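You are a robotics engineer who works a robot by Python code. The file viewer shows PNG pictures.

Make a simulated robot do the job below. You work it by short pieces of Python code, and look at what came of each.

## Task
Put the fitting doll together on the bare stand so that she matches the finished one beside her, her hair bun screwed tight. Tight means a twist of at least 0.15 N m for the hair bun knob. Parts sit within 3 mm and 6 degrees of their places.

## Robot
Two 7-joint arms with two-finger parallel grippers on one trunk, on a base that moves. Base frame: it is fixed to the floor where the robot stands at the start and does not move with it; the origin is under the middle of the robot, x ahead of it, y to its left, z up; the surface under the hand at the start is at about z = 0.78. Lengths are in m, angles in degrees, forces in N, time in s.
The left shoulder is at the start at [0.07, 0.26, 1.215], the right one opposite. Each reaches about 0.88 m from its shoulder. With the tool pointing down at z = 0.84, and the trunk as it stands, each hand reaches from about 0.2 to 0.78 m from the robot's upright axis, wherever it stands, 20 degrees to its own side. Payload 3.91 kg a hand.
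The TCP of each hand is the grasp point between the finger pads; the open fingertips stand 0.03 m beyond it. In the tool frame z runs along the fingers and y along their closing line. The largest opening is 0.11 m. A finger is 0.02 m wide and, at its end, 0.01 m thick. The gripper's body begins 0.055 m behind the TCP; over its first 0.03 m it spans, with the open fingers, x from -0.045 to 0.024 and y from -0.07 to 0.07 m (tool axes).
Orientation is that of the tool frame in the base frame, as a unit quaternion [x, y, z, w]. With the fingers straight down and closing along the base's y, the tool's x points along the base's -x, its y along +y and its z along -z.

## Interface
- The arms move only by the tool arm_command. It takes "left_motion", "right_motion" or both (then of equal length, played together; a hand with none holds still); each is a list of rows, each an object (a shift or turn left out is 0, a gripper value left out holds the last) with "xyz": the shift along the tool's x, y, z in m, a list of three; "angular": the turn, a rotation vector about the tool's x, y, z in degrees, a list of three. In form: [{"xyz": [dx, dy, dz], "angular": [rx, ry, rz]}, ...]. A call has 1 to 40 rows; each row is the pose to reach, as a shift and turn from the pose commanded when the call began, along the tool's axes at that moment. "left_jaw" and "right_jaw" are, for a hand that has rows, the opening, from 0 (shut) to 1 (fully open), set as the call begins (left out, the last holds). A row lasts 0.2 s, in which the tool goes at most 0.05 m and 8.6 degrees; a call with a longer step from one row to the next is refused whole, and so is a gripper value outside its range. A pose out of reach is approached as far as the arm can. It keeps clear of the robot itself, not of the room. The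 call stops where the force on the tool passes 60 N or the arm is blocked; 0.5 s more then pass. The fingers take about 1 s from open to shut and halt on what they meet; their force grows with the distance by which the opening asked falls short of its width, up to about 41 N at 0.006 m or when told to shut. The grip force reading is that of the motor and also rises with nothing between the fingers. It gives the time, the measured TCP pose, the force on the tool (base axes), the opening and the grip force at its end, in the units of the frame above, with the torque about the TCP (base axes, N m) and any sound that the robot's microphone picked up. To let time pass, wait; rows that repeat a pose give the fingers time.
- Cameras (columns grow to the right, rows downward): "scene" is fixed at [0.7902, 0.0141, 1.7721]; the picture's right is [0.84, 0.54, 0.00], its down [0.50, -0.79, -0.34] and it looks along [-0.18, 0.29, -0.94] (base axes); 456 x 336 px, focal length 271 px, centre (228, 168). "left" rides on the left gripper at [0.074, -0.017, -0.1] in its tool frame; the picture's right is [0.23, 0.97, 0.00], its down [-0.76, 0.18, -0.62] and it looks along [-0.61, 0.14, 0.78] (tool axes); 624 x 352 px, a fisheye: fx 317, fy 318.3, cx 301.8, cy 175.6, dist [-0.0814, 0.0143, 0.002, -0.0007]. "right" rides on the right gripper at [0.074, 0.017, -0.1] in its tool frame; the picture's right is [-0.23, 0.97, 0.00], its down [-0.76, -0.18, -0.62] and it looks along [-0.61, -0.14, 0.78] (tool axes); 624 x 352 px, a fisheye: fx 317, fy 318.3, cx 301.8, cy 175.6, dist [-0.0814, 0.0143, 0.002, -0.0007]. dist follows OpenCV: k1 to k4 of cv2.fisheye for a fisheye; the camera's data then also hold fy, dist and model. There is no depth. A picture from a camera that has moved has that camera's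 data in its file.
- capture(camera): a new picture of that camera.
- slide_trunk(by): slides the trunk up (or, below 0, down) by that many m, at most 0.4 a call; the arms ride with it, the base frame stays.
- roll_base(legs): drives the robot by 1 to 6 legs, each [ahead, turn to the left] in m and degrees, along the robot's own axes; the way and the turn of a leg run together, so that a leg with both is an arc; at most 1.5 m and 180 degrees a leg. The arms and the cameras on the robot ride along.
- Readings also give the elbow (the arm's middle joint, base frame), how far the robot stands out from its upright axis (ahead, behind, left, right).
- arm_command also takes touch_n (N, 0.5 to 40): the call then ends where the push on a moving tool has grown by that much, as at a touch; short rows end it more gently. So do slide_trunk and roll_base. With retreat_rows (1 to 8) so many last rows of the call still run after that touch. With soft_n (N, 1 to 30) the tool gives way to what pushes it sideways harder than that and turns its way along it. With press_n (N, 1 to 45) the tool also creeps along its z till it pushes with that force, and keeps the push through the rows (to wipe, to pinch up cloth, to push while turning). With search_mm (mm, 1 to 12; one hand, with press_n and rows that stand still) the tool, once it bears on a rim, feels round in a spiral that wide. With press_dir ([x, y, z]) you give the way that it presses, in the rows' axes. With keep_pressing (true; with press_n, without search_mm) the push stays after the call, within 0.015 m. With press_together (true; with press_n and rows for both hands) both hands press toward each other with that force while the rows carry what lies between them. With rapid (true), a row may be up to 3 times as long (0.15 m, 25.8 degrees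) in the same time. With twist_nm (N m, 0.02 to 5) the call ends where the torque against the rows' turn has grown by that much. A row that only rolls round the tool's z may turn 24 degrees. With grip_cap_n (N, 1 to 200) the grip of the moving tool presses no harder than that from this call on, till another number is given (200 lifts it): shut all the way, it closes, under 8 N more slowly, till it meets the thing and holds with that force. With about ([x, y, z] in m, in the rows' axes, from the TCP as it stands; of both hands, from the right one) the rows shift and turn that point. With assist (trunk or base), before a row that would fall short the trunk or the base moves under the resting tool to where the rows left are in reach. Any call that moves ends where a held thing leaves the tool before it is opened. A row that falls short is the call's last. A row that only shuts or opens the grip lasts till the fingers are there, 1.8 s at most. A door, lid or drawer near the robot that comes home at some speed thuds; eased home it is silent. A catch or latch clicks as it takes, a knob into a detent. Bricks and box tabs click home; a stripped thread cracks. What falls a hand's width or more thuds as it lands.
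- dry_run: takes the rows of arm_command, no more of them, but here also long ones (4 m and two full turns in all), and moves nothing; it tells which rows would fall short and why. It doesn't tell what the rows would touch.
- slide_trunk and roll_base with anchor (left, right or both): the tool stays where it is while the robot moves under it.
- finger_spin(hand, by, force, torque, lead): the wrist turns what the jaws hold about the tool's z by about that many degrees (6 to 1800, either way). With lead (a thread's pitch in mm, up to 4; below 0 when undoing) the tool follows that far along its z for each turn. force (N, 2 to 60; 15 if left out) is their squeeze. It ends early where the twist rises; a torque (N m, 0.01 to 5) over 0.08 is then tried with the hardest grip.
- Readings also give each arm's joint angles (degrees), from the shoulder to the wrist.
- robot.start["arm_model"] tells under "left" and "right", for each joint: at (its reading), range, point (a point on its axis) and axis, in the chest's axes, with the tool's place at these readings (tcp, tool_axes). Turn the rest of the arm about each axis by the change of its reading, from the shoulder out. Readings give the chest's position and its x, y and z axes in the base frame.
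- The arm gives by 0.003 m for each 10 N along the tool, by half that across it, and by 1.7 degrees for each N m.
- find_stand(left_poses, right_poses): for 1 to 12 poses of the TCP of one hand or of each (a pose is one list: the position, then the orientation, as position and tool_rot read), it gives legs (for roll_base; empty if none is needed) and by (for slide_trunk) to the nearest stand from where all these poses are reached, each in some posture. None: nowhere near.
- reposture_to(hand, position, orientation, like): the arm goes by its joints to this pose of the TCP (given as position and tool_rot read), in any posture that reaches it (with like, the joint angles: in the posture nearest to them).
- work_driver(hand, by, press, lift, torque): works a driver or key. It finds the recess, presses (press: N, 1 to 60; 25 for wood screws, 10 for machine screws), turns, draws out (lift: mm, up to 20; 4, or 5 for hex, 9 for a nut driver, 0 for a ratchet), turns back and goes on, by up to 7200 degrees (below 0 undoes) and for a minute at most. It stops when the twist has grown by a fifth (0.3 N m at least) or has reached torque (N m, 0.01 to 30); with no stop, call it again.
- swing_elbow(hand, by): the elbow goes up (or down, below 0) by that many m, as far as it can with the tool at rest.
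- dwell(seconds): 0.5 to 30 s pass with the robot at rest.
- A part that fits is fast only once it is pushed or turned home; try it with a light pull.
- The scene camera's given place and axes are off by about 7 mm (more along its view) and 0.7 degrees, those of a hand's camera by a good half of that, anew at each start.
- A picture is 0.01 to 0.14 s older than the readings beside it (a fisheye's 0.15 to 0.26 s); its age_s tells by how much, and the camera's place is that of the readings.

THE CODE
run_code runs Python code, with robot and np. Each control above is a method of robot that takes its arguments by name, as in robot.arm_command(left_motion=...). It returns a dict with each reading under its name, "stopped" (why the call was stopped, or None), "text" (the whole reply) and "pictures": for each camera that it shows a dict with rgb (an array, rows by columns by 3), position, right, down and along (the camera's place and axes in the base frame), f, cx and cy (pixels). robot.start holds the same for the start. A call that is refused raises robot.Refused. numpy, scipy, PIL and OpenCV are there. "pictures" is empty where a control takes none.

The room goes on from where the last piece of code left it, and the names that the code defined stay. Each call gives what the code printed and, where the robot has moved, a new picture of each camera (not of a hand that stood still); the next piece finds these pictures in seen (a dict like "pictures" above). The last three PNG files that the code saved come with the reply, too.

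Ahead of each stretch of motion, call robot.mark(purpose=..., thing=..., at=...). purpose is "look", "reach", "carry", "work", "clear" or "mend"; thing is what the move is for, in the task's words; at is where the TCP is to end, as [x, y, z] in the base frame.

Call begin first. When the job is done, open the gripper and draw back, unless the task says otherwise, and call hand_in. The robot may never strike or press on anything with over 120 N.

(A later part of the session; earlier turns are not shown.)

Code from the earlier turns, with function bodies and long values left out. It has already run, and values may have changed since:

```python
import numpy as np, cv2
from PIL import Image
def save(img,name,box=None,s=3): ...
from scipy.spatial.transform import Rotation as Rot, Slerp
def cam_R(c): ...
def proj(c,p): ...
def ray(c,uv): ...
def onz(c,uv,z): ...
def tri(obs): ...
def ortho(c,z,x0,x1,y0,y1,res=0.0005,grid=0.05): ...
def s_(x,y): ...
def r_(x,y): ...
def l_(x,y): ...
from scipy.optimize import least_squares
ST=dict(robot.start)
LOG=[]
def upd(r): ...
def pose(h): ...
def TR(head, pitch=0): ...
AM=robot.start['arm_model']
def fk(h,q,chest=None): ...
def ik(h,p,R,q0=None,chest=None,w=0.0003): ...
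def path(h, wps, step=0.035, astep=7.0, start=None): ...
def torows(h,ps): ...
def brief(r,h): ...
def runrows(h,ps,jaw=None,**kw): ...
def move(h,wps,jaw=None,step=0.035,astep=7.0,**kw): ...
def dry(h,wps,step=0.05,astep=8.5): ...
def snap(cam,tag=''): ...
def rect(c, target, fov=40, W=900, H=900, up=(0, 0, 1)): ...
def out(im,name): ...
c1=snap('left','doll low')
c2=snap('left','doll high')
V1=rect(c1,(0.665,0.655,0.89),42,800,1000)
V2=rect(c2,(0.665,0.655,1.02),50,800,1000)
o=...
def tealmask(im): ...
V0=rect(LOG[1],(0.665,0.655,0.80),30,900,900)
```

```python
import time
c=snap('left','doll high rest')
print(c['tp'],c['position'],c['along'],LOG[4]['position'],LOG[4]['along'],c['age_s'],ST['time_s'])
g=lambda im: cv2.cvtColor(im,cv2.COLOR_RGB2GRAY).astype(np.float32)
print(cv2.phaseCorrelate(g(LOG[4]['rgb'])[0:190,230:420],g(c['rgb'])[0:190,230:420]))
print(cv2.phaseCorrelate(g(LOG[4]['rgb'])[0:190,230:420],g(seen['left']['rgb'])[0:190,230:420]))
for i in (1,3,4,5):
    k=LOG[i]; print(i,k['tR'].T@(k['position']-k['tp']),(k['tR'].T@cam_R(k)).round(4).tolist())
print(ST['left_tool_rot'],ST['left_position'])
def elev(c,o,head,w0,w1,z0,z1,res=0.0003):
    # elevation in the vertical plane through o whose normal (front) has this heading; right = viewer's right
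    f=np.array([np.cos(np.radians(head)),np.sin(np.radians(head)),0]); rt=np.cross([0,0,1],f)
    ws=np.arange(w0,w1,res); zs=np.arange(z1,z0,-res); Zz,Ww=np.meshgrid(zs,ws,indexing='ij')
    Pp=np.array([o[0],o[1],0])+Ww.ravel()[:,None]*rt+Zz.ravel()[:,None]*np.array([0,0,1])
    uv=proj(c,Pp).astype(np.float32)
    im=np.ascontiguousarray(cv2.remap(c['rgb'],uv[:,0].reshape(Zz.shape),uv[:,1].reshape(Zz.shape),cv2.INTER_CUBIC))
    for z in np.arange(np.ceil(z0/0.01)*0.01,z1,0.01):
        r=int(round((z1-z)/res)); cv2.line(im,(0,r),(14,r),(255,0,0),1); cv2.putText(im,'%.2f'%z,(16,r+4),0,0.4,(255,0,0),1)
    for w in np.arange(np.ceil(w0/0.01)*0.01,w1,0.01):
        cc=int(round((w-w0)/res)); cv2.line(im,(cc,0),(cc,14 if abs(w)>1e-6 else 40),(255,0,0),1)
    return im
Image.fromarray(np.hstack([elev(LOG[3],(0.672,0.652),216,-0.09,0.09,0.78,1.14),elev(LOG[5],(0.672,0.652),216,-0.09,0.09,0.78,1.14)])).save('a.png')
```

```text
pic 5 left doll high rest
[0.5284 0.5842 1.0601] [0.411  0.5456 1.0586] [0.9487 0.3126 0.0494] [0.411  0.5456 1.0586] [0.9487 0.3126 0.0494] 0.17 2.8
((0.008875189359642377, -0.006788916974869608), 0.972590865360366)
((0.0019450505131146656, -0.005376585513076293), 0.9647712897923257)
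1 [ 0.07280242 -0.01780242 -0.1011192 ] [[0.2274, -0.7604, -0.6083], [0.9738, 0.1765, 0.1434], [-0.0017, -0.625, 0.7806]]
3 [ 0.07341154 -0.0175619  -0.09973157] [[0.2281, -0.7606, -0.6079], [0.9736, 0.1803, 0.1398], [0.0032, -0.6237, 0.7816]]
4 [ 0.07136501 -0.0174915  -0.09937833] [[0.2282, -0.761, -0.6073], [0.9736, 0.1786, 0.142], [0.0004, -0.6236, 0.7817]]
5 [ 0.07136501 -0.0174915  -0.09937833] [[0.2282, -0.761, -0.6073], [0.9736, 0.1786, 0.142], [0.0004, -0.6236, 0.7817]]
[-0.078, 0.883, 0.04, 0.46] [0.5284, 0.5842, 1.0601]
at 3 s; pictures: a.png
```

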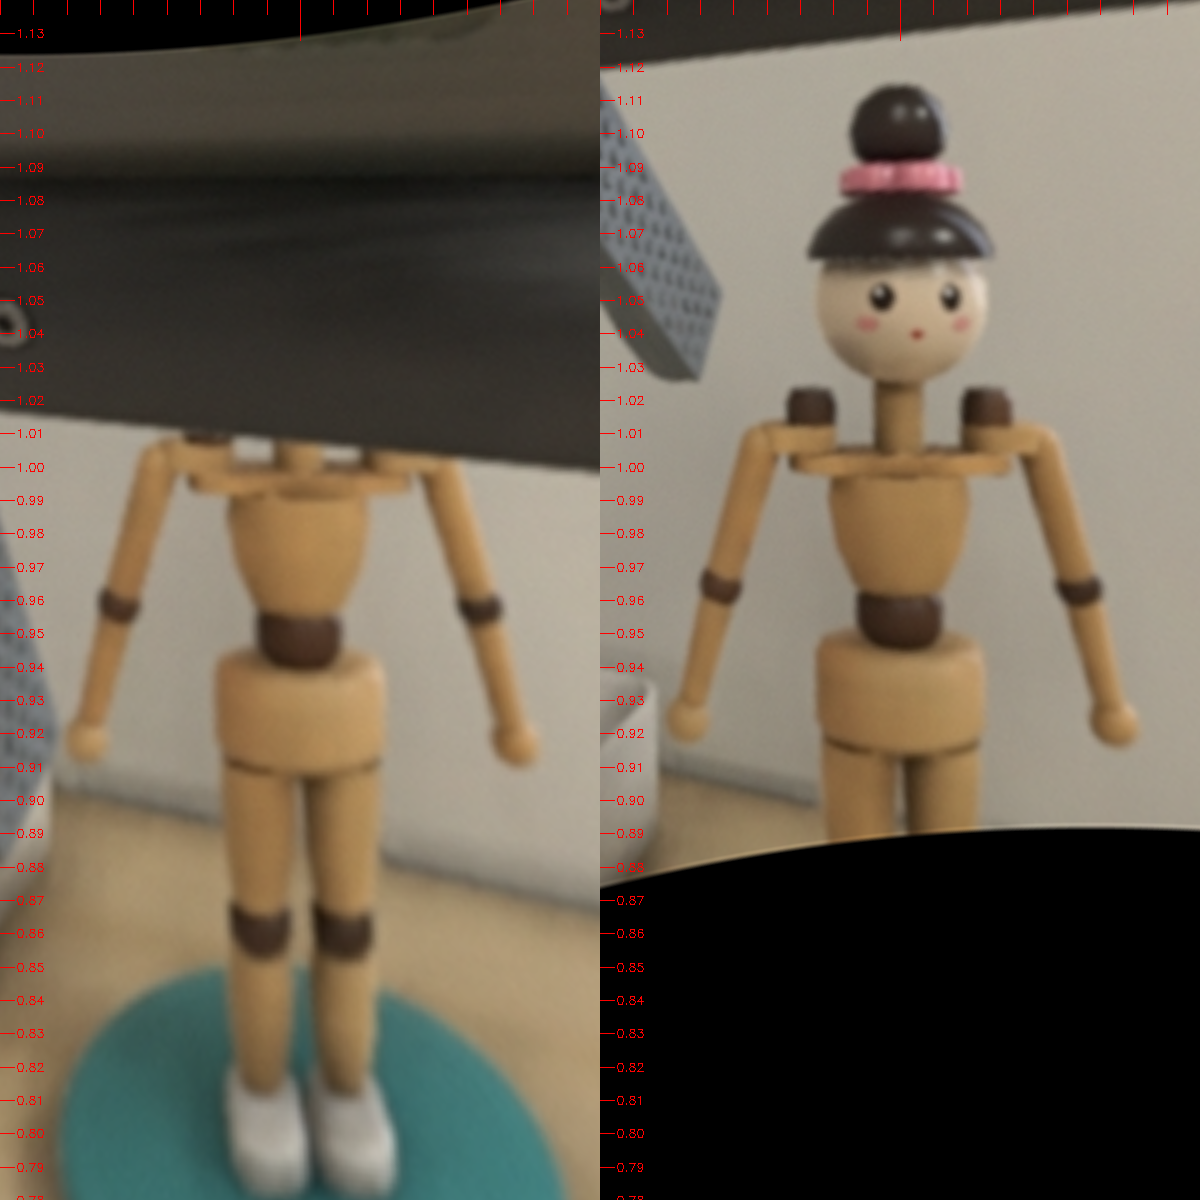

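```python
def H(p,R):
    M=np.eye(4); M[:3,:3]=R; M[:3,3]=p; return M
def dH(A,B):
    D=np.linalg.inv(A)@B; return np.round(D[:3,3]*1000,2).tolist(),np.round(np.degrees(Rot.from_matrix(D[:3,:3]).as_rotvec()),2).tolist()
m=[H(LOG[i]['tp'],LOG[i]['tR']) for i in (1,3,5)]
cm=[H(LOG[i]['position'],cam_R(LOG[i])) for i in (1,3,5)]
C0=H(np.array(AM['left']['tcp'])+[0.0003,0.0013,1.2152],TR(180))
C1=C0@np.linalg.inv(m[0])@H((0.47,0.555,1.03),TR(190,-27))
C2=C1@np.linalg.inv(m[1])@H((0.53,0.585,1.06),TR(190,-55))
Cs=[C0,C1,C2]
qs=[[-14.2, 122.6, 5.1, 120.0, -63.8, 21.5, 130.7],[-17.2, 110.9, 6.4, 114.8, -50.7, -5.2, 132.6],[7.3, 95.8, -13.4, 113.7, -32.9, -24.5, 112.8]]
for i in range(3):
    print('cmd->read',dH(Cs[i],m[i]))
for i in range(3):
    print('cmd->cam',dH(Cs[i],cm[i]))
for i in range(3):
    print('read->cam',dH(m[i],cm[i]))
print(ST['chest position'],ST['chest axes'],ST['robot x, y, heading'])
print(ST['right_position'],ST['right_tool_rot'])
c=snap('right'); print(c['position'],c['along'],LOG[2]['position'],LOG[2]['along'])
print(cv2.phaseCorrelate(g(LOG[2]['rgb'])[0:130,230:420],g(c['rgb'])[0:130,230:420]))
```

```text
cmd->read ([-1.1, 0.1, 0.8], [0.11, 0.11, -0.0])
cmd->read ([0.31, -0.48, 0.72], [0.06, 0.08, 0.17])
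cmd->read ([1.52, -1.2, -0.84], [0.12, 0.05, 0.03])
cmd->cam ([71.5, -17.5, -100.5], [-32.51, -25.78, 73.76])
cmd->cam ([73.63, -17.71, -99.14], [-32.29, -25.98, 73.81])
cmd->cam ([72.8, -18.44, -100.32], [-32.38, -25.86, 73.71])
read->cam ([72.8, -17.8, -101.12], [-32.69, -25.8, 73.76])
read->cam ([73.41, -17.56, -99.73], [-32.42, -25.95, 73.65])
read->cam ([71.37, -17.49, -99.38], [-32.53, -25.82, 73.7])
[0.0004, 0.001, 1.2156] [[1.0, -0.0001, -0.0002], [0.0001, 1.0, 0.0], [0.0002, 0.0, 1.0]] [0.0019, 0.0042, 0.1]
[0.4559, 0.0298, 1.129] [0.0, 1.0, 0.0, 0.0]
pic 6 right 
[0.3829 0.0463 1.23  ] [ 0.6058 -0.1401 -0.7832] [0.3827 0.0467 1.2302] [ 0.6061 -0.14   -0.783 ]
((-0.42516422854038183, 0.493647155338266), 0.9400603706454054)
at 3 s; pictures: none, as the robot has not moved
```

```python
CMD={'left':C2.copy(),'right':H(np.array(AM['right']['tcp'])+[0.0003,0.0013,1.2152],TR(180))}
def mpose(h):
    return np.array(ST[h+'_position'],float),Rot.from_quat(ST[h+'_tool_rot']).as_matrix()
def pose(h): return CMD[h][:3,3].copy(),CMD[h][:3,:3].copy()
def hpr(R): return (np.degrees(np.arctan2(R[0,1],-R[1,1])),np.degrees(np.arcsin(R[2,0])),np.degrees(np.arcsin(R[2,1])))
def brief(r,h):
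    p,R=mpose(h); pc,Rc=pose(h)
    print(h,'t',r.get('time_s'),'stop',r.get('stopped'),'p',np.round(p,4).tolist(),'d_mm',np.round((p-pc)*1000,1).tolist(),'hpr %.1f %.1f %.1f'%hpr(R),'F',r.get(h+'_wrist_force'),'T',r.get(h+'_ft_torque'),'w',r.get(h+'_grip_width'),'gf',r.get(h+'_gripper_force'),'q',r.get(h+'_joint angles'))
    known=('time_s','left_','right_','trunk','robot x','stands out','chest','left joints allow','right joints allow')
    for ln in r['text'].split('\n'):
        if not ln.startswith(known): print('   >',ln)
def run2(d,jaws={},**kw):
    a={}
    for h,ps in d.items():
        a[h+'_motion']=torows(h,ps)
        if jaws.get(h) is not None: a[h+'_jaw']=float(jaws[h])
    r=upd(robot.arm_command(**a,**kw))
    for h,ps in d.items():
        pm,Rm=mpose(h)
        if r.get('stopped') or 'press_n' in kw or 'soft_n' in kw or np.linalg.norm(pm-ps[-1][0])>0.005:
            CMD[h]=H(pm,ps[-1][1] if np.degrees(Rot.from_matrix(Rm.T@ps[-1][1]).magnitude())<0.7 else Rm); print('   (cmd reset)')
        else: CMD[h]=H(*ps[-1])
        brief(r,h)
    return r
def runrows(h,ps,jaw=None,**kw): return run2({h:ps},{h:jaw},**kw)
def snap(cam,tag=''):
    r=robot.capture(camera=cam); c=dict(r['pictures'][cam]); upd(r)
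    if cam!='scene':
        c['tp'],c['tR']=mpose(cam); c['cmd']=CMD[cam].copy(); c['q']=ST[cam+'_joint angles']; c['w']=ST[cam+'_grip_width']
    c['cam']=cam; c['tag']=tag; LOG.append(c); print('pic',len(LOG)-1,cam,tag); return c
LOG[1]['cmd']=C0; LOG[3]['cmd']=C1; LOG[4]['cmd']=C2; LOG[5]['cmd']=C2; LOG[2]['cmd']=CMD['right'].copy()
def lin(h,p,R,n):
    p0,R0=pose(h); p=np.array(p,float); rv=Rot.from_matrix(R@R0.T).as_rotvec()
    return [(p0+(p-p0)*i/n,Rot.from_rotvec(rv*i/n).as_matrix()@R0) for i in range(1,n+1)]
def up180(c,s=2): return cv2.resize(np.rot90(c['rgb'],2).copy(),None,fx=s,fy=s,interpolation=cv2.INTER_CUBIC)
dry('left',[((0.42,0.54,1.02),TR(160,5)),((0.44,0.40,1.05),TR(135,15)),((0.40,0.26,1.03),TR(123,25)),((0.375,0.21,0.82),TR(123,25))])
dry('right',[((0.40,-0.30,1.08),TR(195,0))])
```

```text
20 left hand would fall short: row 17, 18, 19, 20 (row 17: the arm would meet the other arm; short by 0.01 m and 0.0 degrees; another posture of the arm reaches the last pose; with assist the robot looks for a place from which the rows are in reach)
7 right hand would fall short: row 4, 5, 6, 7 (row 4: joint 3, 7 at its end (1 is at the shoulder); short by 0.013 m and 1.0 degrees; another posture of the arm reaches the last pose; with assist the robot looks for a place from which the rows are in reach)
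at 3 s; pictures: scene
```

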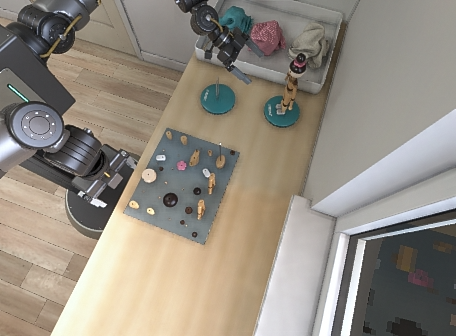

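```python
for p,hd in [((0.42,-0.30,1.10),140),((0.45,-0.30,1.13),130),((0.48,-0.28,1.10),120),((0.5,-0.3,1.13),100)]:
    print(p,hd); dry('right',[(p,TR(hd,0))]); print(ik('right',np.array(p),TR(hd,0)))
```

```text
(0.42, -0.3, 1.1) 140
7 every row is in reach
(array([ 130.1861498 ,   45.14560582, -113.81961366,  127.69355084,
        -77.79568783,   25.31444227, -150.61023381]), np.float64(1.4049859724318583e-05), np.float64(0.0048880288579790255))
(0.45, -0.3, 1.13) 130
7 every row is in reach
(array([ 131.49348925,   42.35304352, -113.36610931,  118.64461523,
        -81.08384401,   28.94032225, -147.69970667]), np.float64(1.3097383905763177e-05), np.float64(0.0045301004801952035))
(0.48, -0.28, 1.1) 120
8 every row is in reach
(array([ 125.66458753,   38.22202876, -113.77239801,  113.46676941,
        -78.56468551,   24.9238778 , -138.06743596]), np.float64(1.3322269652428181e-05), np.float64(0.005165595818602366))
(0.5, -0.3, 1.13) 100
10 every row is in reach
(array([ 127.51505016,   38.16346189, -113.52628355,  105.6972934 ,
        -83.36887145,   27.9559843 , -126.91572365]), np.float64(1.441258806652693e-05), np.float64(0.005751838173125374))
at 3 s; pictures: scene
```

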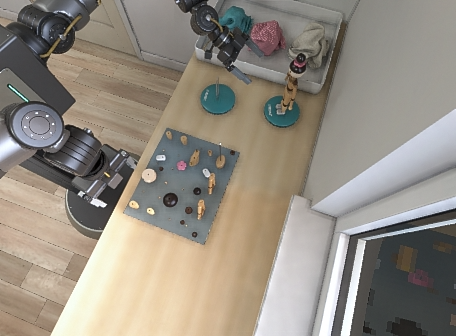

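```python
robot.mark(purpose='reach',thing='first shoe',at=[0.385,0.23,0.97])
r=run2({'left':lin('left',(0.39,0.55,1.00),TR(160,0),9),'right':lin('right',(0.45,-0.33,1.13),TR(140,0),9)})
c=snap('left','stand'); out(up180(c),'a.png')
r=move('left',[((0.44,0.34,1.02),TR(145,8))],step=0.045)
c=snap('left','tray1'); out(up180(c),'b.png')
r=move('left',[((0.385,0.23,0.97),TR(123,25))],jaw=0.55,step=0.045)
c=snap('left','tray2'); out(up180(c),'c.png')
```

```text
left t 5.9 stop None p [0.3907, 0.5497, 0.9999] d_mm [0.7, -0.3, -0.1] hpr 160.2 -0.1 -0.1 F [-0.3, 0.3, 0.4] T [0.02, 0.01, -0.02] w 0.1099 gf 0.1 q [-25.1, 119.3, 4.3, 111.6, -58.4, 16.1, 104.2]
right t 5.9 stop None p [0.4503, -0.3323, 1.1302] d_mm [0.3, -2.3, 0.2] hpr 139.9 0.1 -0.1 F [0.2, 0.0, 0.5] T [-0.05, -0.01, 0.0] w 0.1098 gf 0.0 q [140.0, 42.9, -127.7, 117.6, -73.7, 30.6, -162.7]
pic 7 left stand
left t 8.1 stop None p [0.4403, 0.3375, 1.0176] d_mm [0.3, -2.5, -2.4] hpr 145.1 7.9 -0.1 F [-0.3, 0.6, -0.4] T [0.0, 0.01, -0.02] w 0.1099 gf 0.0 q [-49.6, 143.3, 39.3, 119.6, -61.2, 21.3, 126.5]
pic 8 left tray1
   (cmd reset)
left t 9.5 stop None p [0.4157, 0.2887, 0.9972] d_mm [0.0, 0.0, 0.0] hpr 135.1 15.6 1.0 F [0.0, 0.9, -0.5] T [0.01, -0.01, 0.04] w 0.0601 gf 0.0 q [-66.1, 146.8, 62.9, 122.5, -81.1, 19.0, 128.3]
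   > left hand out of reach, approached as far as the arm can: row 2 (row 2: joint 1, 2 at its end (1 is at the shoulder); short by 0.006 m and 1.0 degrees)
pic 9 left tray2
at 9 s; pictures: scene, right, left, a.png, b.png, c.png
```

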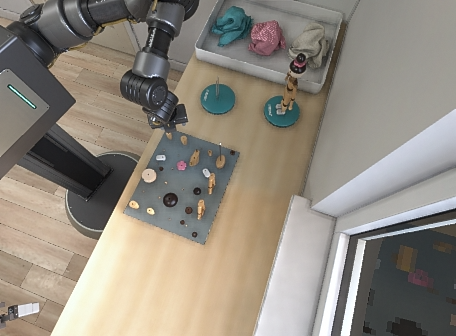

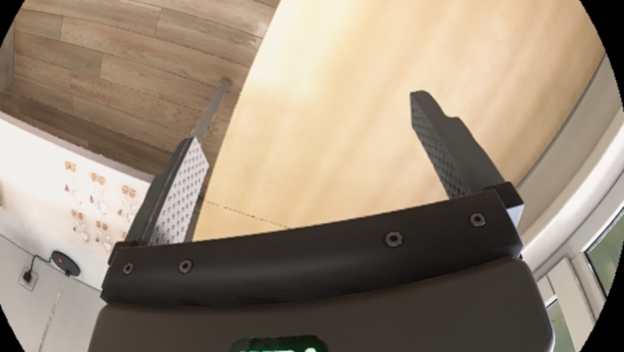

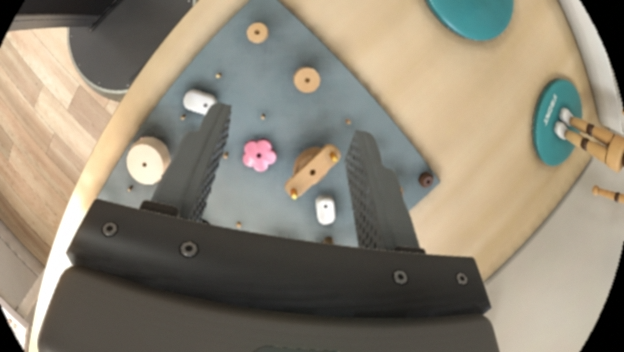

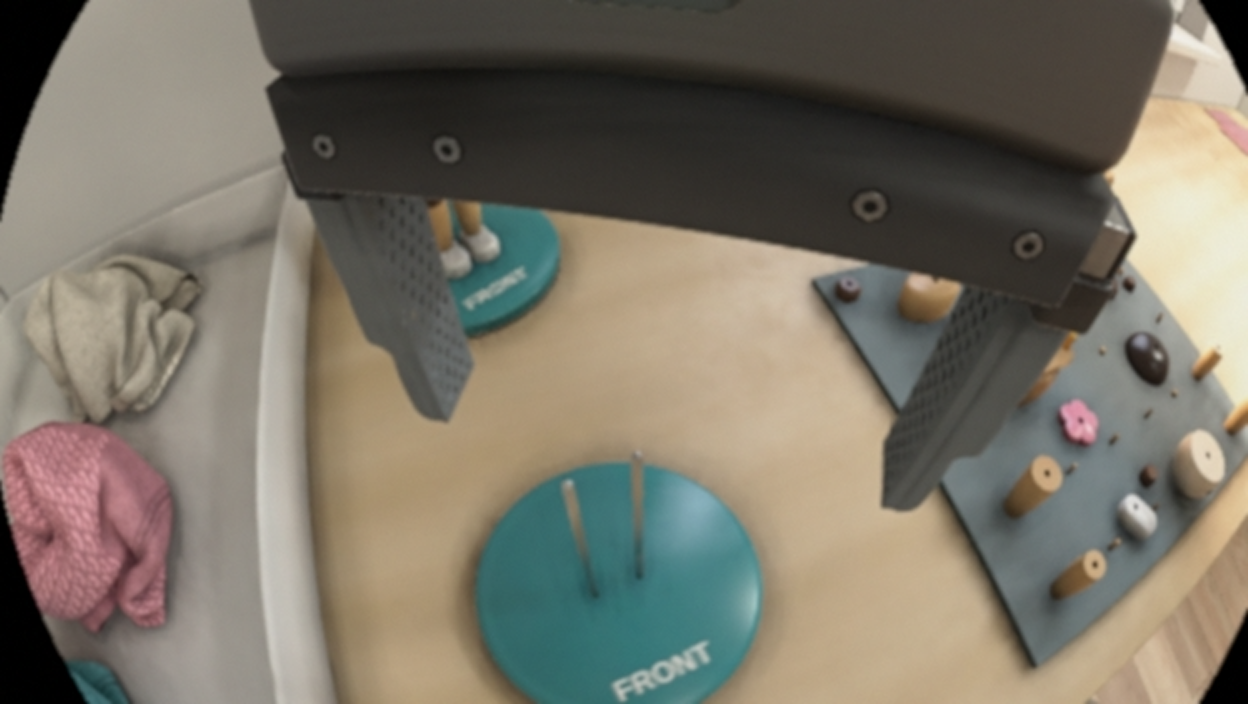

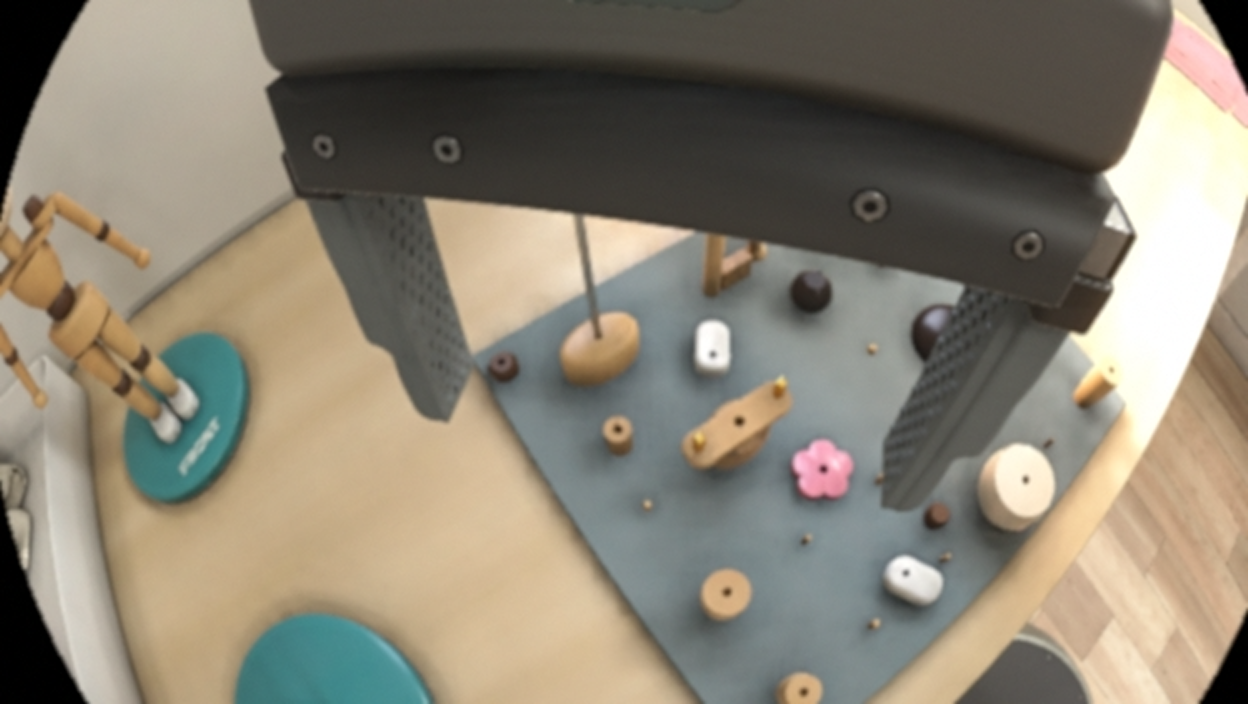

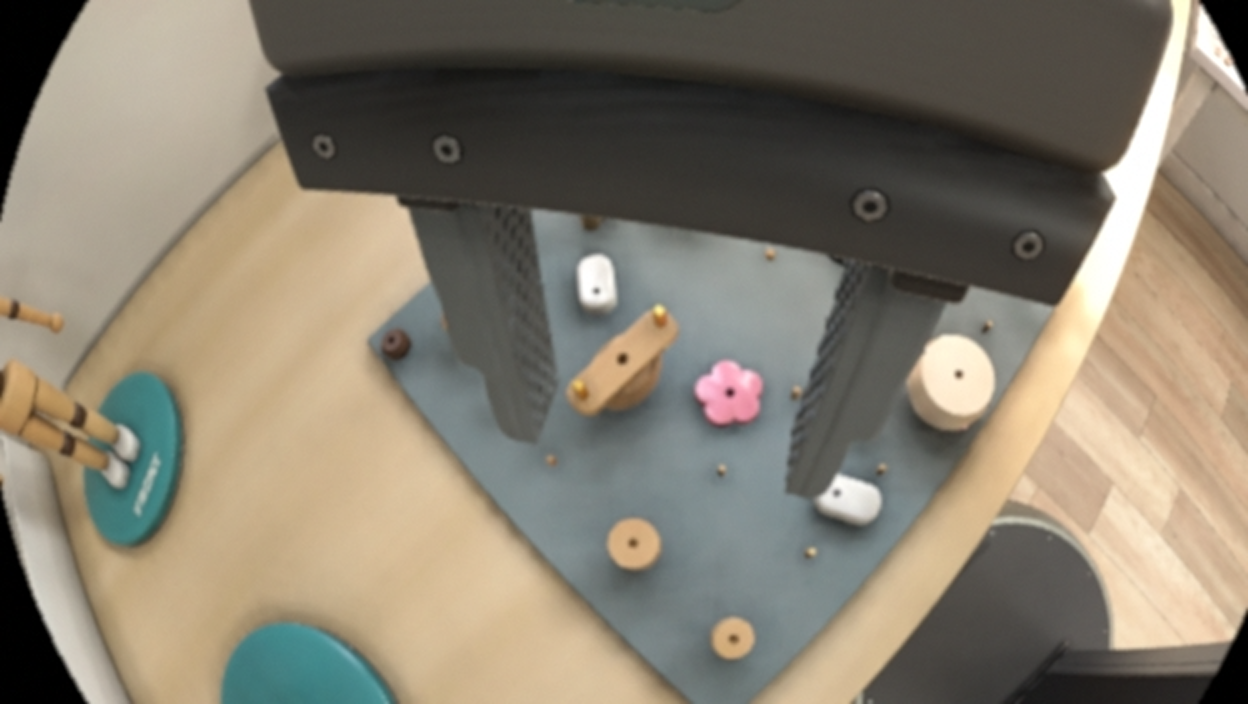

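```python
c=snap('right','parked')
d=ray(c,(100,205)); out(rect(c,c['position']+d,30,900,700),'a.png')
rng=np.random.default_rng(0)
def allik(h,p,R,chest=None,n=25):
    rg=np.array(AM[h]['range']); sols=[]
    for i in range(n):
        q0=rg[:,0]+rng.random(7)*(rg[:,1]-rg[:,0])
        q,e,a=ik(h,np.array(p),R,q0,chest,w=1e-5)
        if e<0.001 and a<0.3:
            mg=np.min(np.minimum(q-rg[:,0],rg[:,1]-q)); sols.append((mg,q,fk(h,q,chest)[2][3]))
    sols.sort(key=lambda s:-s[0]); return sols
for nm,p,R in [('shoeA',(0.375,0.21,0.815),TR(123,25)),('stand108',(0.415,0.555,0.83),TR(108,25)),('stand-72',(0.415,0.575,0.83),TR(-72,25)),('shoeB',(0.55,0.255,0.815),TR(62,25)),('thighR',(0.41,0.01,0.85),TR(108,0))]:
    print(nm)
    for mg,q,e in allik('left',p,R)[:6]: print('  ',round(mg),np.round(q),np.round(e,2))
```

```text
pic 10 right parked
shoeA
   0 [ 101.   -0. -147.  112.  -50.   10.  135.] [0.45 0.24 1.26]
   0 [  85.   14. -118.  109.  -84.    1.  128.] [0.44 0.32 1.16]
   0 [  85.   14. -118.  109.  -84.    1.  128.] [0.44 0.32 1.16]
stand108
   12 [ 67. -11.  86.  98.  69. -11. 118.] [0.42 0.22 1.07]
   9 [  95.   56. -132.   97.  -75.  -14.   61.] [0.3  0.56 1.22]
   4 [  90.   58. -122.   97.  -80.  -17.   60.] [0.29 0.57 1.2 ]
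   2 [  88.   59. -118.   96.  -82.  -18.   59.] [0.29 0.57 1.19]
   0 [103.   7. 147. 103.   6.   3.  93.] [0.44 0.32 1.27]
   0 [103.   7. 147. 103.   6.   3.  93.] [0.44 0.32 1.27]
stand-72
   19 [  93.   78. -126.   82.  -46.   28. -153.] [0.18 0.62 1.2 ]
   8 [  44.   77.  -59.   78.  -67.   18. -164.] [0.16 0.62 1.15]
   3 [ -63.  121.   -8.   86.    5.   34. -126.] [0.25 0.59 1.27]
   2 [ 104.   41.  145.   81.   53.   25. -100.] [0.34 0.52 1.25]
   0 [ -66.  128.  -18.   85.   23.   33. -116.] [0.29 0.57 1.28]
   0 [ 107.   75. -147.   84.  -36.   30. -148.] [0.19 0.62 1.22]
shoeB
   14 [  93.   12. -133.   92.  -67.  -13.   53.] [0.45 0.32 1.22]
   8 [  89.   16. -123.   90.  -76.  -18.   49.] [0.44 0.34 1.19]
   7 [  88.   17. -120.   90.  -77.  -19.   49.] [0.44 0.34 1.18]
   6 [  97.    9. -141.   93.  -60.  -10.   56.] [0.45 0.3  1.23]
   2 [  25.   10.  -22.   97.  -17. -113.  -86.] [0.25 0.32 0.89]
   0 [  83.   19. -111.   88.  -84.  -24.   46.] [0.43 0.36 1.16]
thighR
   8 [ 108.  -14. -139.  107.  -35.    4.  133.] [0.42 0.15 1.31]
   0 [ 80.   1. -98. 102. -84. -11. 119.] [0.44 0.24 1.15]
at 9 s; pictures: a.png
```

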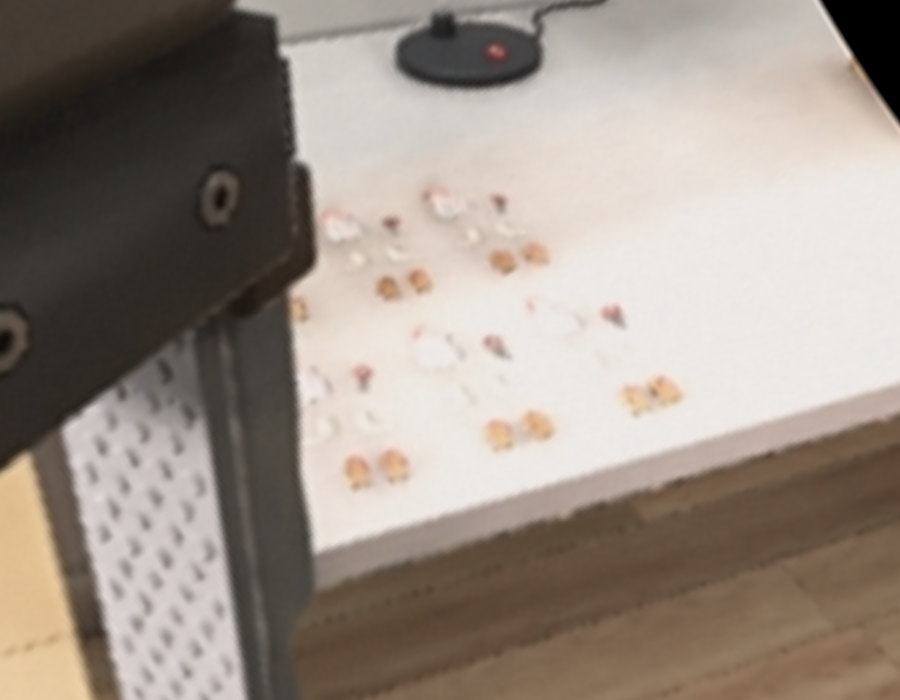

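```python
def u_(x,y): return (623-((x+.5)/2-.5),351-((y+.5)/2-.5))
def dark(c,uv,rad=2.5,sign=1,it=3):
    G=sign*c['rgb'].astype(float).mean(2); u,v=uv; n=int(rad*2+2)
    for _ in range(it):
        iu,iv=int(round(u)),int(round(v))
        ys,xs=np.mgrid[max(iv-n,0):min(iv+n+1,G.shape[0]),max(iu-n,0):min(iu+n+1,G.shape[1])]
        pt=G[ys,xs]; d=np.hypot(xs-u,ys-v)
        ring=(d>rad)&(d<rad+1.5); bg=np.median(pt[ring])
        w=np.clip(bg-pt,0,None); w=np.clip(w-0.3*w[d<=rad].max(),0,None)*(d<=rad+0.5)
        if w.sum()<=0: break
        u,v=(w*xs).sum()/w.sum(),(w*ys).sum()/w.sum()
    return (u,v)
OBS={}
def ob(i,name,uv,ref=2.5,sig=None):
    if ref: uv=dark(LOG[i],uv,abs(ref),np.sign(ref))
    OBS[(i,name)]=(np.array(uv,float),sig or (0.35 if ref else 0.7))
for n,xy in dict(thighL=(1047,473),shinL=(1098,564),shoeA=(1136,506),flower=(1081,420),head=(1208,455)).items(): ob(7,n,u_(*xy),2)
for n,xy in dict(kneeL=(850,284),rodP=(569,483),rodM=(638,453),baseP=(595,596),baseM=(639,577),corner1=(812,280),corner0=(1036,665)).items(): ob(7,n,u_(*xy),0)
for n,xy in dict(thighL=(727,592),shinL=(803,692),shoeA=(906,573),flower=(823,468),head=(1026,480),neck=(618,429),chest=(739,421),shoeB=(713,354)).items(): ob(8,n,u_(*xy))
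for n,xy in dict(kneeL=(499,361),hipbase=(597,336),corner1=(474,360)).items(): ob(8,n,u_(*xy),0)
for n,xy in dict(thighL=(633,543),shinL=(733,638),shoeA=(837,493),flower=(730,392),head=(959,374),chest=(622,358),shoeB=(596,290)).items(): ob(9,n,u_(*xy))
for n,xy in dict(kneeL=(390,341),corner1=(368,342)).items(): ob(9,n,u_(*xy),0)
for n,xy in dict(flower=(336,249),chest=(376,370),shoeB=(395,451),head=(135,118),thighL=(461,184),shinL=(443,12),shoeA=(303,77)).items(): ob(1,n,l_(*xy),2)
for n,xy in dict(kneeL=(635,579),waist=(178,470),rodM=(1153,413),rodP=(1248,405),baseM=(1127,245),baseP=(1198,241),corner1=(684,602),armA=(147,657),kneeR=(140,551)).items(): ob(1,n,l_(*xy),0)
for n,xy in dict(flower=(786,18),chest=(931,123),shoeB=(876,241),waist=(508,369),neck=(1027,177),hair=(466,171),shinR=(241,151)).items(): ob(2,n,r_(*xy),2)
for n,xy in dict(kneeL=(1098,321),hipbase=(1018,313),kneeR=(383,541),armA=(673,569),armB=(927,478),corner1=(1110,352),hiptip=(1230,515)).items(): ob(2,n,r_(*xy),0)
def sheet(items,s=8,n=14,cols=12):
    ims=[]
    for i,name,uv in items:
        M=np.array([[s,0,s*n-uv[0]*s],[0,s,s*n-uv[1]*s]],float)
        im=cv2.warpAffine(LOG[i]['rgb'],M,(2*s*n,2*s*n),flags=cv2.INTER_CUBIC)
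        cv2.drawMarker(im,(s*n,s*n),(0,255,0),cv2.MARKER_CROSS,7,1); cv2.putText(im,'%d %s'%(i,name),(2,12),0,0.4,(255,0,0),1); ims.append(im)
    while len(ims)%cols: ims.append(np.zeros_like(ims[0]))
    return np.vstack([np.hstack(ims[k:k+cols]) for k in range(0,len(ims),cols)])
out(sheet([(i,n,o[0]) for (i,n),o in OBS.items()],6,11,11),'a.png')
for i in (1,3,5,7,8,9):
    k=LOG[i]; cmm=H(k['position'],cam_R(k)); print(i,'cmd->cam',dH(k['cmd'],cmm),'read->cam',dH(H(k['tp'],k['tR']),cmm))
```

```text
1 cmd->cam ([71.5, -17.5, -100.5], [-32.51, -25.78, 73.76]) read->cam ([72.8, -17.8, -101.12], [-32.69, -25.8, 73.76])
3 cmd->cam ([73.63, -17.71, -99.14], [-32.29, -25.98, 73.81]) read->cam ([73.41, -17.56, -99.73], [-32.42, -25.95, 73.65])
5 cmd->cam ([72.8, -18.44, -100.32], [-32.38, -25.86, 73.71]) read->cam ([71.37, -17.49, -99.38], [-32.53, -25.82, 73.7])
7 cmd->cam ([72.44, -17.64, -99.6], [-32.68, -25.85, 73.46]) read->cam ([73.02, -17.52, -99.84], [-32.64, -25.74, 73.7])
8 cmd->cam ([70.81, -17.65, -99.72], [-32.35, -25.98, 73.75]) read->cam ([72.68, -15.8, -101.95], [-32.35, -25.88, 73.92])
9 cmd->cam ([73.14, -16.14, -100.65], [-32.39, -25.83, 73.87]) read->cam ([73.14, -16.14, -100.65], [-32.39, -25.83, 73.87])
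at 9 s; pictures: a.png
```

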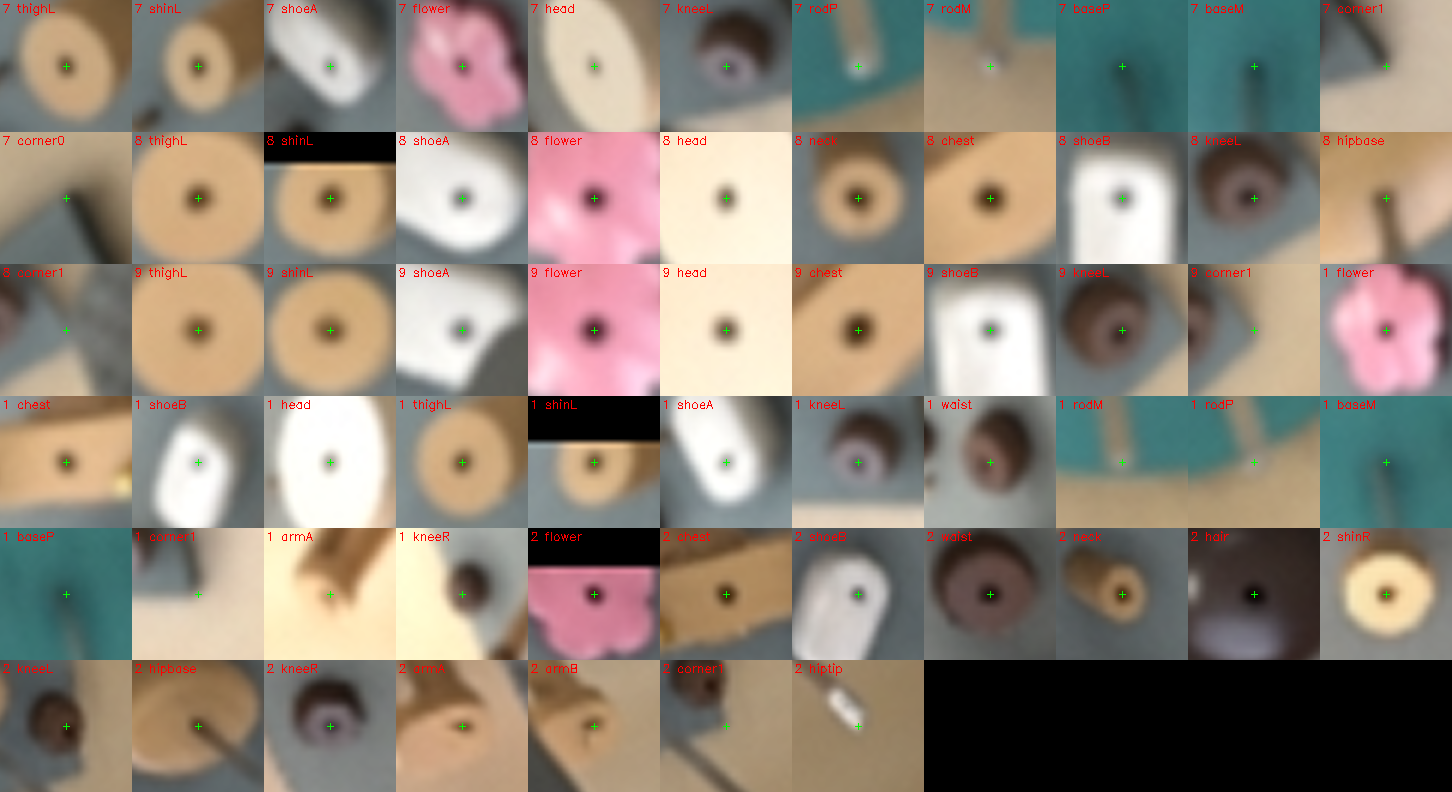

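```python
OBS.pop((8,'corner1'),None)
def Hv(v): return H(np.array(v[:3]),Rot.from_rotvec(v[3:6]).as_matrix())
def vH(M): return np.r_[M[:3,3],Rot.from_matrix(M[:3,:3]).as_rotvec()]
def meanH(Ms,w=None):
    w=np.ones(len(Ms)) if w is None else np.array(w,float); w=w/w.sum()
    return Ms[0]@Hv(sum(wi*vH(np.linalg.inv(Ms[0])@M) for wi,M in zip(w,Ms)))
def Hc(c): return H(np.array(c['position']),cam_R(c))
MG={'left':meanH([np.linalg.inv(H(LOG[i]['tp'],LOG[i]['tR']))@Hc(LOG[i]) for i in (1,3,5,7,8,9)]),
    'right':meanH([np.linalg.inv(H(LOG[i]['tp'],LOG[i]['tR']))@Hc(LOG[i]) for i in (2,6,10)])}
print(vH(MG['left']),vH(MG['right']))
def toolH(c,w):
    return meanH([Hc(c)@np.linalg.inv(MG[c['cam']]),H(c['tp'],c['tR']),c['cmd']],w)
def withH(c,M):
    d=dict(c); d['position']=M[:3,3]; d['right'],d['down'],d['along']=M[:3,0],M[:3,1],M[:3,2]; return d
def pj(c,M,P):
    q=(np.atleast_2d(P)-M[:3,3])@M[:3,:3]
    r=np.hypot(q[:,0],q[:,1]); th=np.arctan2(r,q[:,2]); k=c['dist']
    s=th*(1+k[0]*th**2+k[1]*th**4+k[2]*th**6+k[3]*th**8)/np.maximum(r,1e-12)
    return np.c_[c['cx']+c['f']*q[:,0]*s, c['cy']+c['fy']*q[:,1]*s]
def BA(w=(1,0,0),sp=0.0007,sa=0.1,verbose=False,extra=None):
    cnt={}
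    for (i,n) in OBS:
        if not n.startswith('@'): cnt[n]=cnt.get(n,0)+1
    names=[n for n in cnt if cnt[n]>1]; pics=sorted({i for (i,n) in OBS if n in names})
    T={i:toolH(LOG[i],w) for i in pics}
    X0=np.array([tri([(withH(LOG[i],T[i]@MG[LOG[i]['cam']]),OBS[(i,n)][0]) for i in pics if (i,n) in OBS])[0] for n in names])
    per={i:[(k,OBS[(i,n)]) for k,n in enumerate(names) if (i,n) in OBS] for i in pics}
    idx={i:np.array([k for k,o in per[i]]) for i in pics}; uv={i:np.array([o[0] for k,o in per[i]]) for i in pics}; sg={i:np.array([o[1] for k,o in per[i]])[:,None] for i in pics}
    sm=np.r_[[0.003]*3,[np.radians(0.35)]*3]; spp=np.r_[[sp]*3,[np.radians(sa)]*3]
    def un(x):
        mo={'left':MG['left']@Hv(x[:6]*sm),'right':MG['right']@Hv(x[6:12]*sm)}
        Tt={i:T[i]@Hv(x[12+6*j:18+6*j]*spp) for j,i in enumerate(pics)}
        return mo,Tt,X0+x[12+6*len(pics):].reshape(-1,3)*0.001
    def f(x):
        mo,Tt,X=un(x); r=[x[:12+6*len(pics)]]
        for i in pics: r.append(((pj(LOG[i],Tt[i]@mo[LOG[i]['cam']],X[idx[i]])-uv[i])/sg[i]).ravel())
        if extra: r.append(extra(mo,Tt,dict(zip(names,X))))
        return np.concatenate(r)
    s=least_squares(f,np.zeros(12+6*len(pics)+3*len(names)),loss='soft_l1',f_scale=2.0)
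    mo,Tt,X=un(s.x); cov=np.linalg.inv(s.jac.T@s.jac); sd=np.sqrt(np.diag(cov))
    print('w',w,'sp',sp,'cost %.1f'%(2*s.cost),'n',len(s.fun)-len(s.x),'mountL',np.round(mo['left'][:3,3]*1000,1),np.round(np.degrees(s.x[3:6]*sm[3:]),2),'sd',np.round(sd[:3]*3,1))
    if verbose:
        for j,i in enumerate(pics):
            e=pj(LOG[i],Tt[i]@mo[LOG[i]['cam']],X[idx[i]])-uv[i]
            print(' pic',i,'dpose',np.round(s.x[12+6*j:15+6*j]*sp*1000,1),np.round(s.x[15+6*j:18+6*j]*sa,2),'rms %.2f'%np.sqrt((e**2).mean()),[(names[k],np.round(ee,1).tolist()) for k,ee in zip(idx[i],e) if np.abs(ee).max()>1])
        for k,n in enumerate(names): print(' ',n,np.round(X[k],4),np.round(sd[12+6*len(pics)+3*k:][:3],1))
    return mo,Tt,dict(zip(names,X))
for w in [(1,0,0),(0,1,0),(0,0,1),(1,1,0),(1,1,1)]:
    BA(w,1e-5,0.002); BA(w,0.0007,0.1)
MO,TT,PT=BA((1,1,0.5),verbose=True)
```

```text
[ 0.07273639 -0.01705078 -0.10044487 -0.56726255 -0.450932    1.28746317] [ 0.0730595   0.01700636 -0.10085316 -0.47745542 -0.60068437  1.72184103]
w (1, 0, 0) sp 1e-05 cost 33.3 n 58 mountL [  76.3   -9.7 -105.8] [ 0.15 -0.12  0.29] sd [1.  1.7 1.9]
w (1, 0, 0) sp 0.0007 cost 17.2 n 58 mountL [  76.2  -10.9 -100.9] [ 0.11 -0.07  0.33] sd [2.  2.1 2.3]
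w (0, 1, 0) sp 1e-05 cost 20.9 n 58 mountL [  77.1  -12.1 -102.1] [ 0.16 -0.12  0.39] sd [1.  1.7 1.7]
w (0, 1, 0) sp 0.0007 cost 16.4 n 58 mountL [  76.7  -12.6 -100.7] [ 0.09 -0.06  0.38] sd [1.9 2.1 2.4]
w (0, 0, 1) sp 1e-05 cost 66.8 n 58 mountL [ 79.1  -9.6 -89.6] [-0.32  0.3   0.11] sd [1.1 2.1 2. ]
w (0, 0, 1) sp 0.0007 cost 23.0 n 58 mountL [ 76.4 -12.6 -99.2] [-0.01  0.07  0.19] sd [2.  2.2 2.3]
w (1, 1, 0) sp 1e-05 cost 23.6 n 58 mountL [  76.7  -10.9 -103.9] [ 0.16 -0.12  0.34] sd [1.  1.7 1.8]
w (1, 1, 0) sp 0.0007 cost 15.7 n 58 mountL [  76.4  -11.8 -100.8] [ 0.1  -0.06  0.35] sd [1.9 2.1 2.3]
w (1, 1, 1) sp 1e-05 cost 18.6 n 58 mountL [ 77.2 -10.5 -99.3] [0.04 0.02 0.27] sd [1.  1.7 1.7]
w (1, 1, 1) sp 0.0007 cost 15.6 n 58 mountL [  76.4  -12.  -100.3] [ 0.06 -0.02  0.3 ] sd [1.9 2.1 2.3]
w (1, 1, 0.5) sp 0.0007 cost 15.3 n 58 mountL [  76.4  -11.9 -100.5] [ 0.08 -0.04  0.32] sd [1.9 2.1 2.3]
 pic 1 dpose [ 0.3 -0.1 -0.1] [0.   0.04 0.05] rms 0.12 []
 pic 2 dpose [ 0.   0.  -0.1] [-0.02  0.01  0.01] rms 0.30 []
 pic 7 dpose [ 0.2 -0.1 -0. ] [ 0.01 -0.03 -0.01] rms 0.13 []
 pic 8 dpose [-0.1  0.2  0.2] [0.   0.01 0.01] rms 0.21 []
 pic 9 dpose [-0.2  0.2 -0.2] [-0.01 -0.01 -0.01] rms 0.12 []
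  thighL [0.4143 0.3187 0.8265] [2.  1.7 2.9]
  shinL [0.3508 0.3054 0.8245] [1.8 1.6 2.9]
  shoeA [0.3801 0.2191 0.7968] [2.  1.8 3.2]
  flower [0.459  0.232  0.7905] [2.3 1.8 3.2]
  head [0.3872 0.1301 0.8192] [2.2 2.2 3.4]
  kneeL [0.5974 0.3835 0.797 ] [3.1 2.2 3.3]
  rodP [0.4074 0.5773 0.9185] [2.6 2.2 4.7]
  rodM [0.4143 0.5541 0.9213] [2.5 2.1 4.2]
  baseP [0.404  0.5775 0.8002] [3.  2.4 8. ]
  baseM [0.4133 0.5548 0.7953] [3.  2.2 7.5]
  corner1 [0.6189 0.4024 0.7807] [3.4 2.3 3.4]
  neck [0.5245 0.3328 0.8048] [2.7 2.  3.3]
  chest [0.4947 0.2742 0.8244] [2.5 1.9 3. ]
  shoeB [0.5514 0.2608 0.7962] [2.8 2.  3.3]
  hipbase [0.5812 0.3233 0.8127] [3.3 2.2 3.8]
  waist [0.5853 0.1028 0.7948] [3.3 2.3 4.1]
  armA [0.6245 0.1386 0.888 ] [3.4 2.4 3.4]
  kneeR [0.6517 0.0421 0.792 ] [4.2 2.9 4.6]
at 9 s; pictures: none, as the robot has not moved
```

```python
def crop(c,box,s=8,grid=10):
    x0,y0,x1,y1=box
    M=np.array([[s,0,-x0*s],[0,s,-y0*s]],float)
    im=cv2.warpAffine(c['rgb'],M,(int((x1-x0)*s),int((y1-y0)*s)),flags=cv2.INTER_CUBIC)
    if grid:
        for x in range(int(np.ceil(x0/grid)*grid),int(x1),grid):
            cv2.putText(im,str(x),(int((x-x0)*s)-10,10),0,0.35,(255,0,0),1)
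            for y in range(int(np.ceil(y0/grid)*grid),int(y1),grid): cv2.circle(im,(int((x-x0)*s),int((y-y0)*s)),1,(255,0,0),-1)
        for y in range(int(np.ceil(y0/grid)*grid),int(y1),grid): cv2.putText(im,str(y),(0,int((y-y0)*s)+4),0,0.35,(255,0,0),1)
    return im
a=np.hstack([crop(LOG[5],(130,85,200,175),10),crop(LOG[5],(375,130,445,220),10)])
out(a,'a.png')
a=np.hstack([crop(LOG[9],(175,92,245,182),10),crop(LOG[9],(335,120,405,210),10)])
out(a,'b.png')
scr=[dark(LOG[5],uv,2.2) for uv in [(109.3,229),(188.5,248.5),(400.5,277),(462,278)]]
print(scr)
for nm in ('given','ba'):
    M=MG['left'] if nm=='given' else MO['left']
    cc=withH(LOG[5],M)
    for uv in scr:
        d=ray(cc,uv); print(nm,np.round(M[:3,3]+d*(0.024-M[0,3])/d[0],4))
    for w in (0.1099,0.0601):
        print(nm,w,proj(cc,[[sx*0.01,sy*w/2,0.03] for sy in(-1,1) for sx in (1,-1)]).round(1).tolist())
```

```text
[(np.float64(109.1274231678487), np.float64(228.03735224586288)), (np.float64(188.3520599250936), np.float64(248.01622971285892)), (np.float64(400.2555665512123), np.float64(276.3968332508659)), (np.float64(461.7545023696682), np.float64(278.03854660347554))]
given [ 0.024  -0.0454 -0.0658]
given [ 0.024  -0.0277 -0.0658]
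given [ 0.024   0.0157 -0.0656]
given [ 0.024   0.0335 -0.0656]
given 0.1099 [[191.6, 88.3], [189.4, 124.7], [412.9, 134.2], [398.2, 165.2]]
given 0.0601 [[242.8, 96.4], [237.3, 133.0], [368.2, 122.6], [355.3, 155.9]]
ba [ 0.024  -0.0427 -0.0629]
ba [ 0.024  -0.0235 -0.063 ]
ba [ 0.024   0.0231 -0.0631]
ba [ 0.024   0.0421 -0.0632]
ba 0.1099 [[181.0, 95.0], [179.9, 130.5], [401.4, 137.7], [387.4, 168.6]]
ba 0.0601 [[230.7, 102.4], [226.4, 138.3], [355.8, 126.8], [343.7, 159.9]]
at 9 s; pictures: a.png, b.png
```

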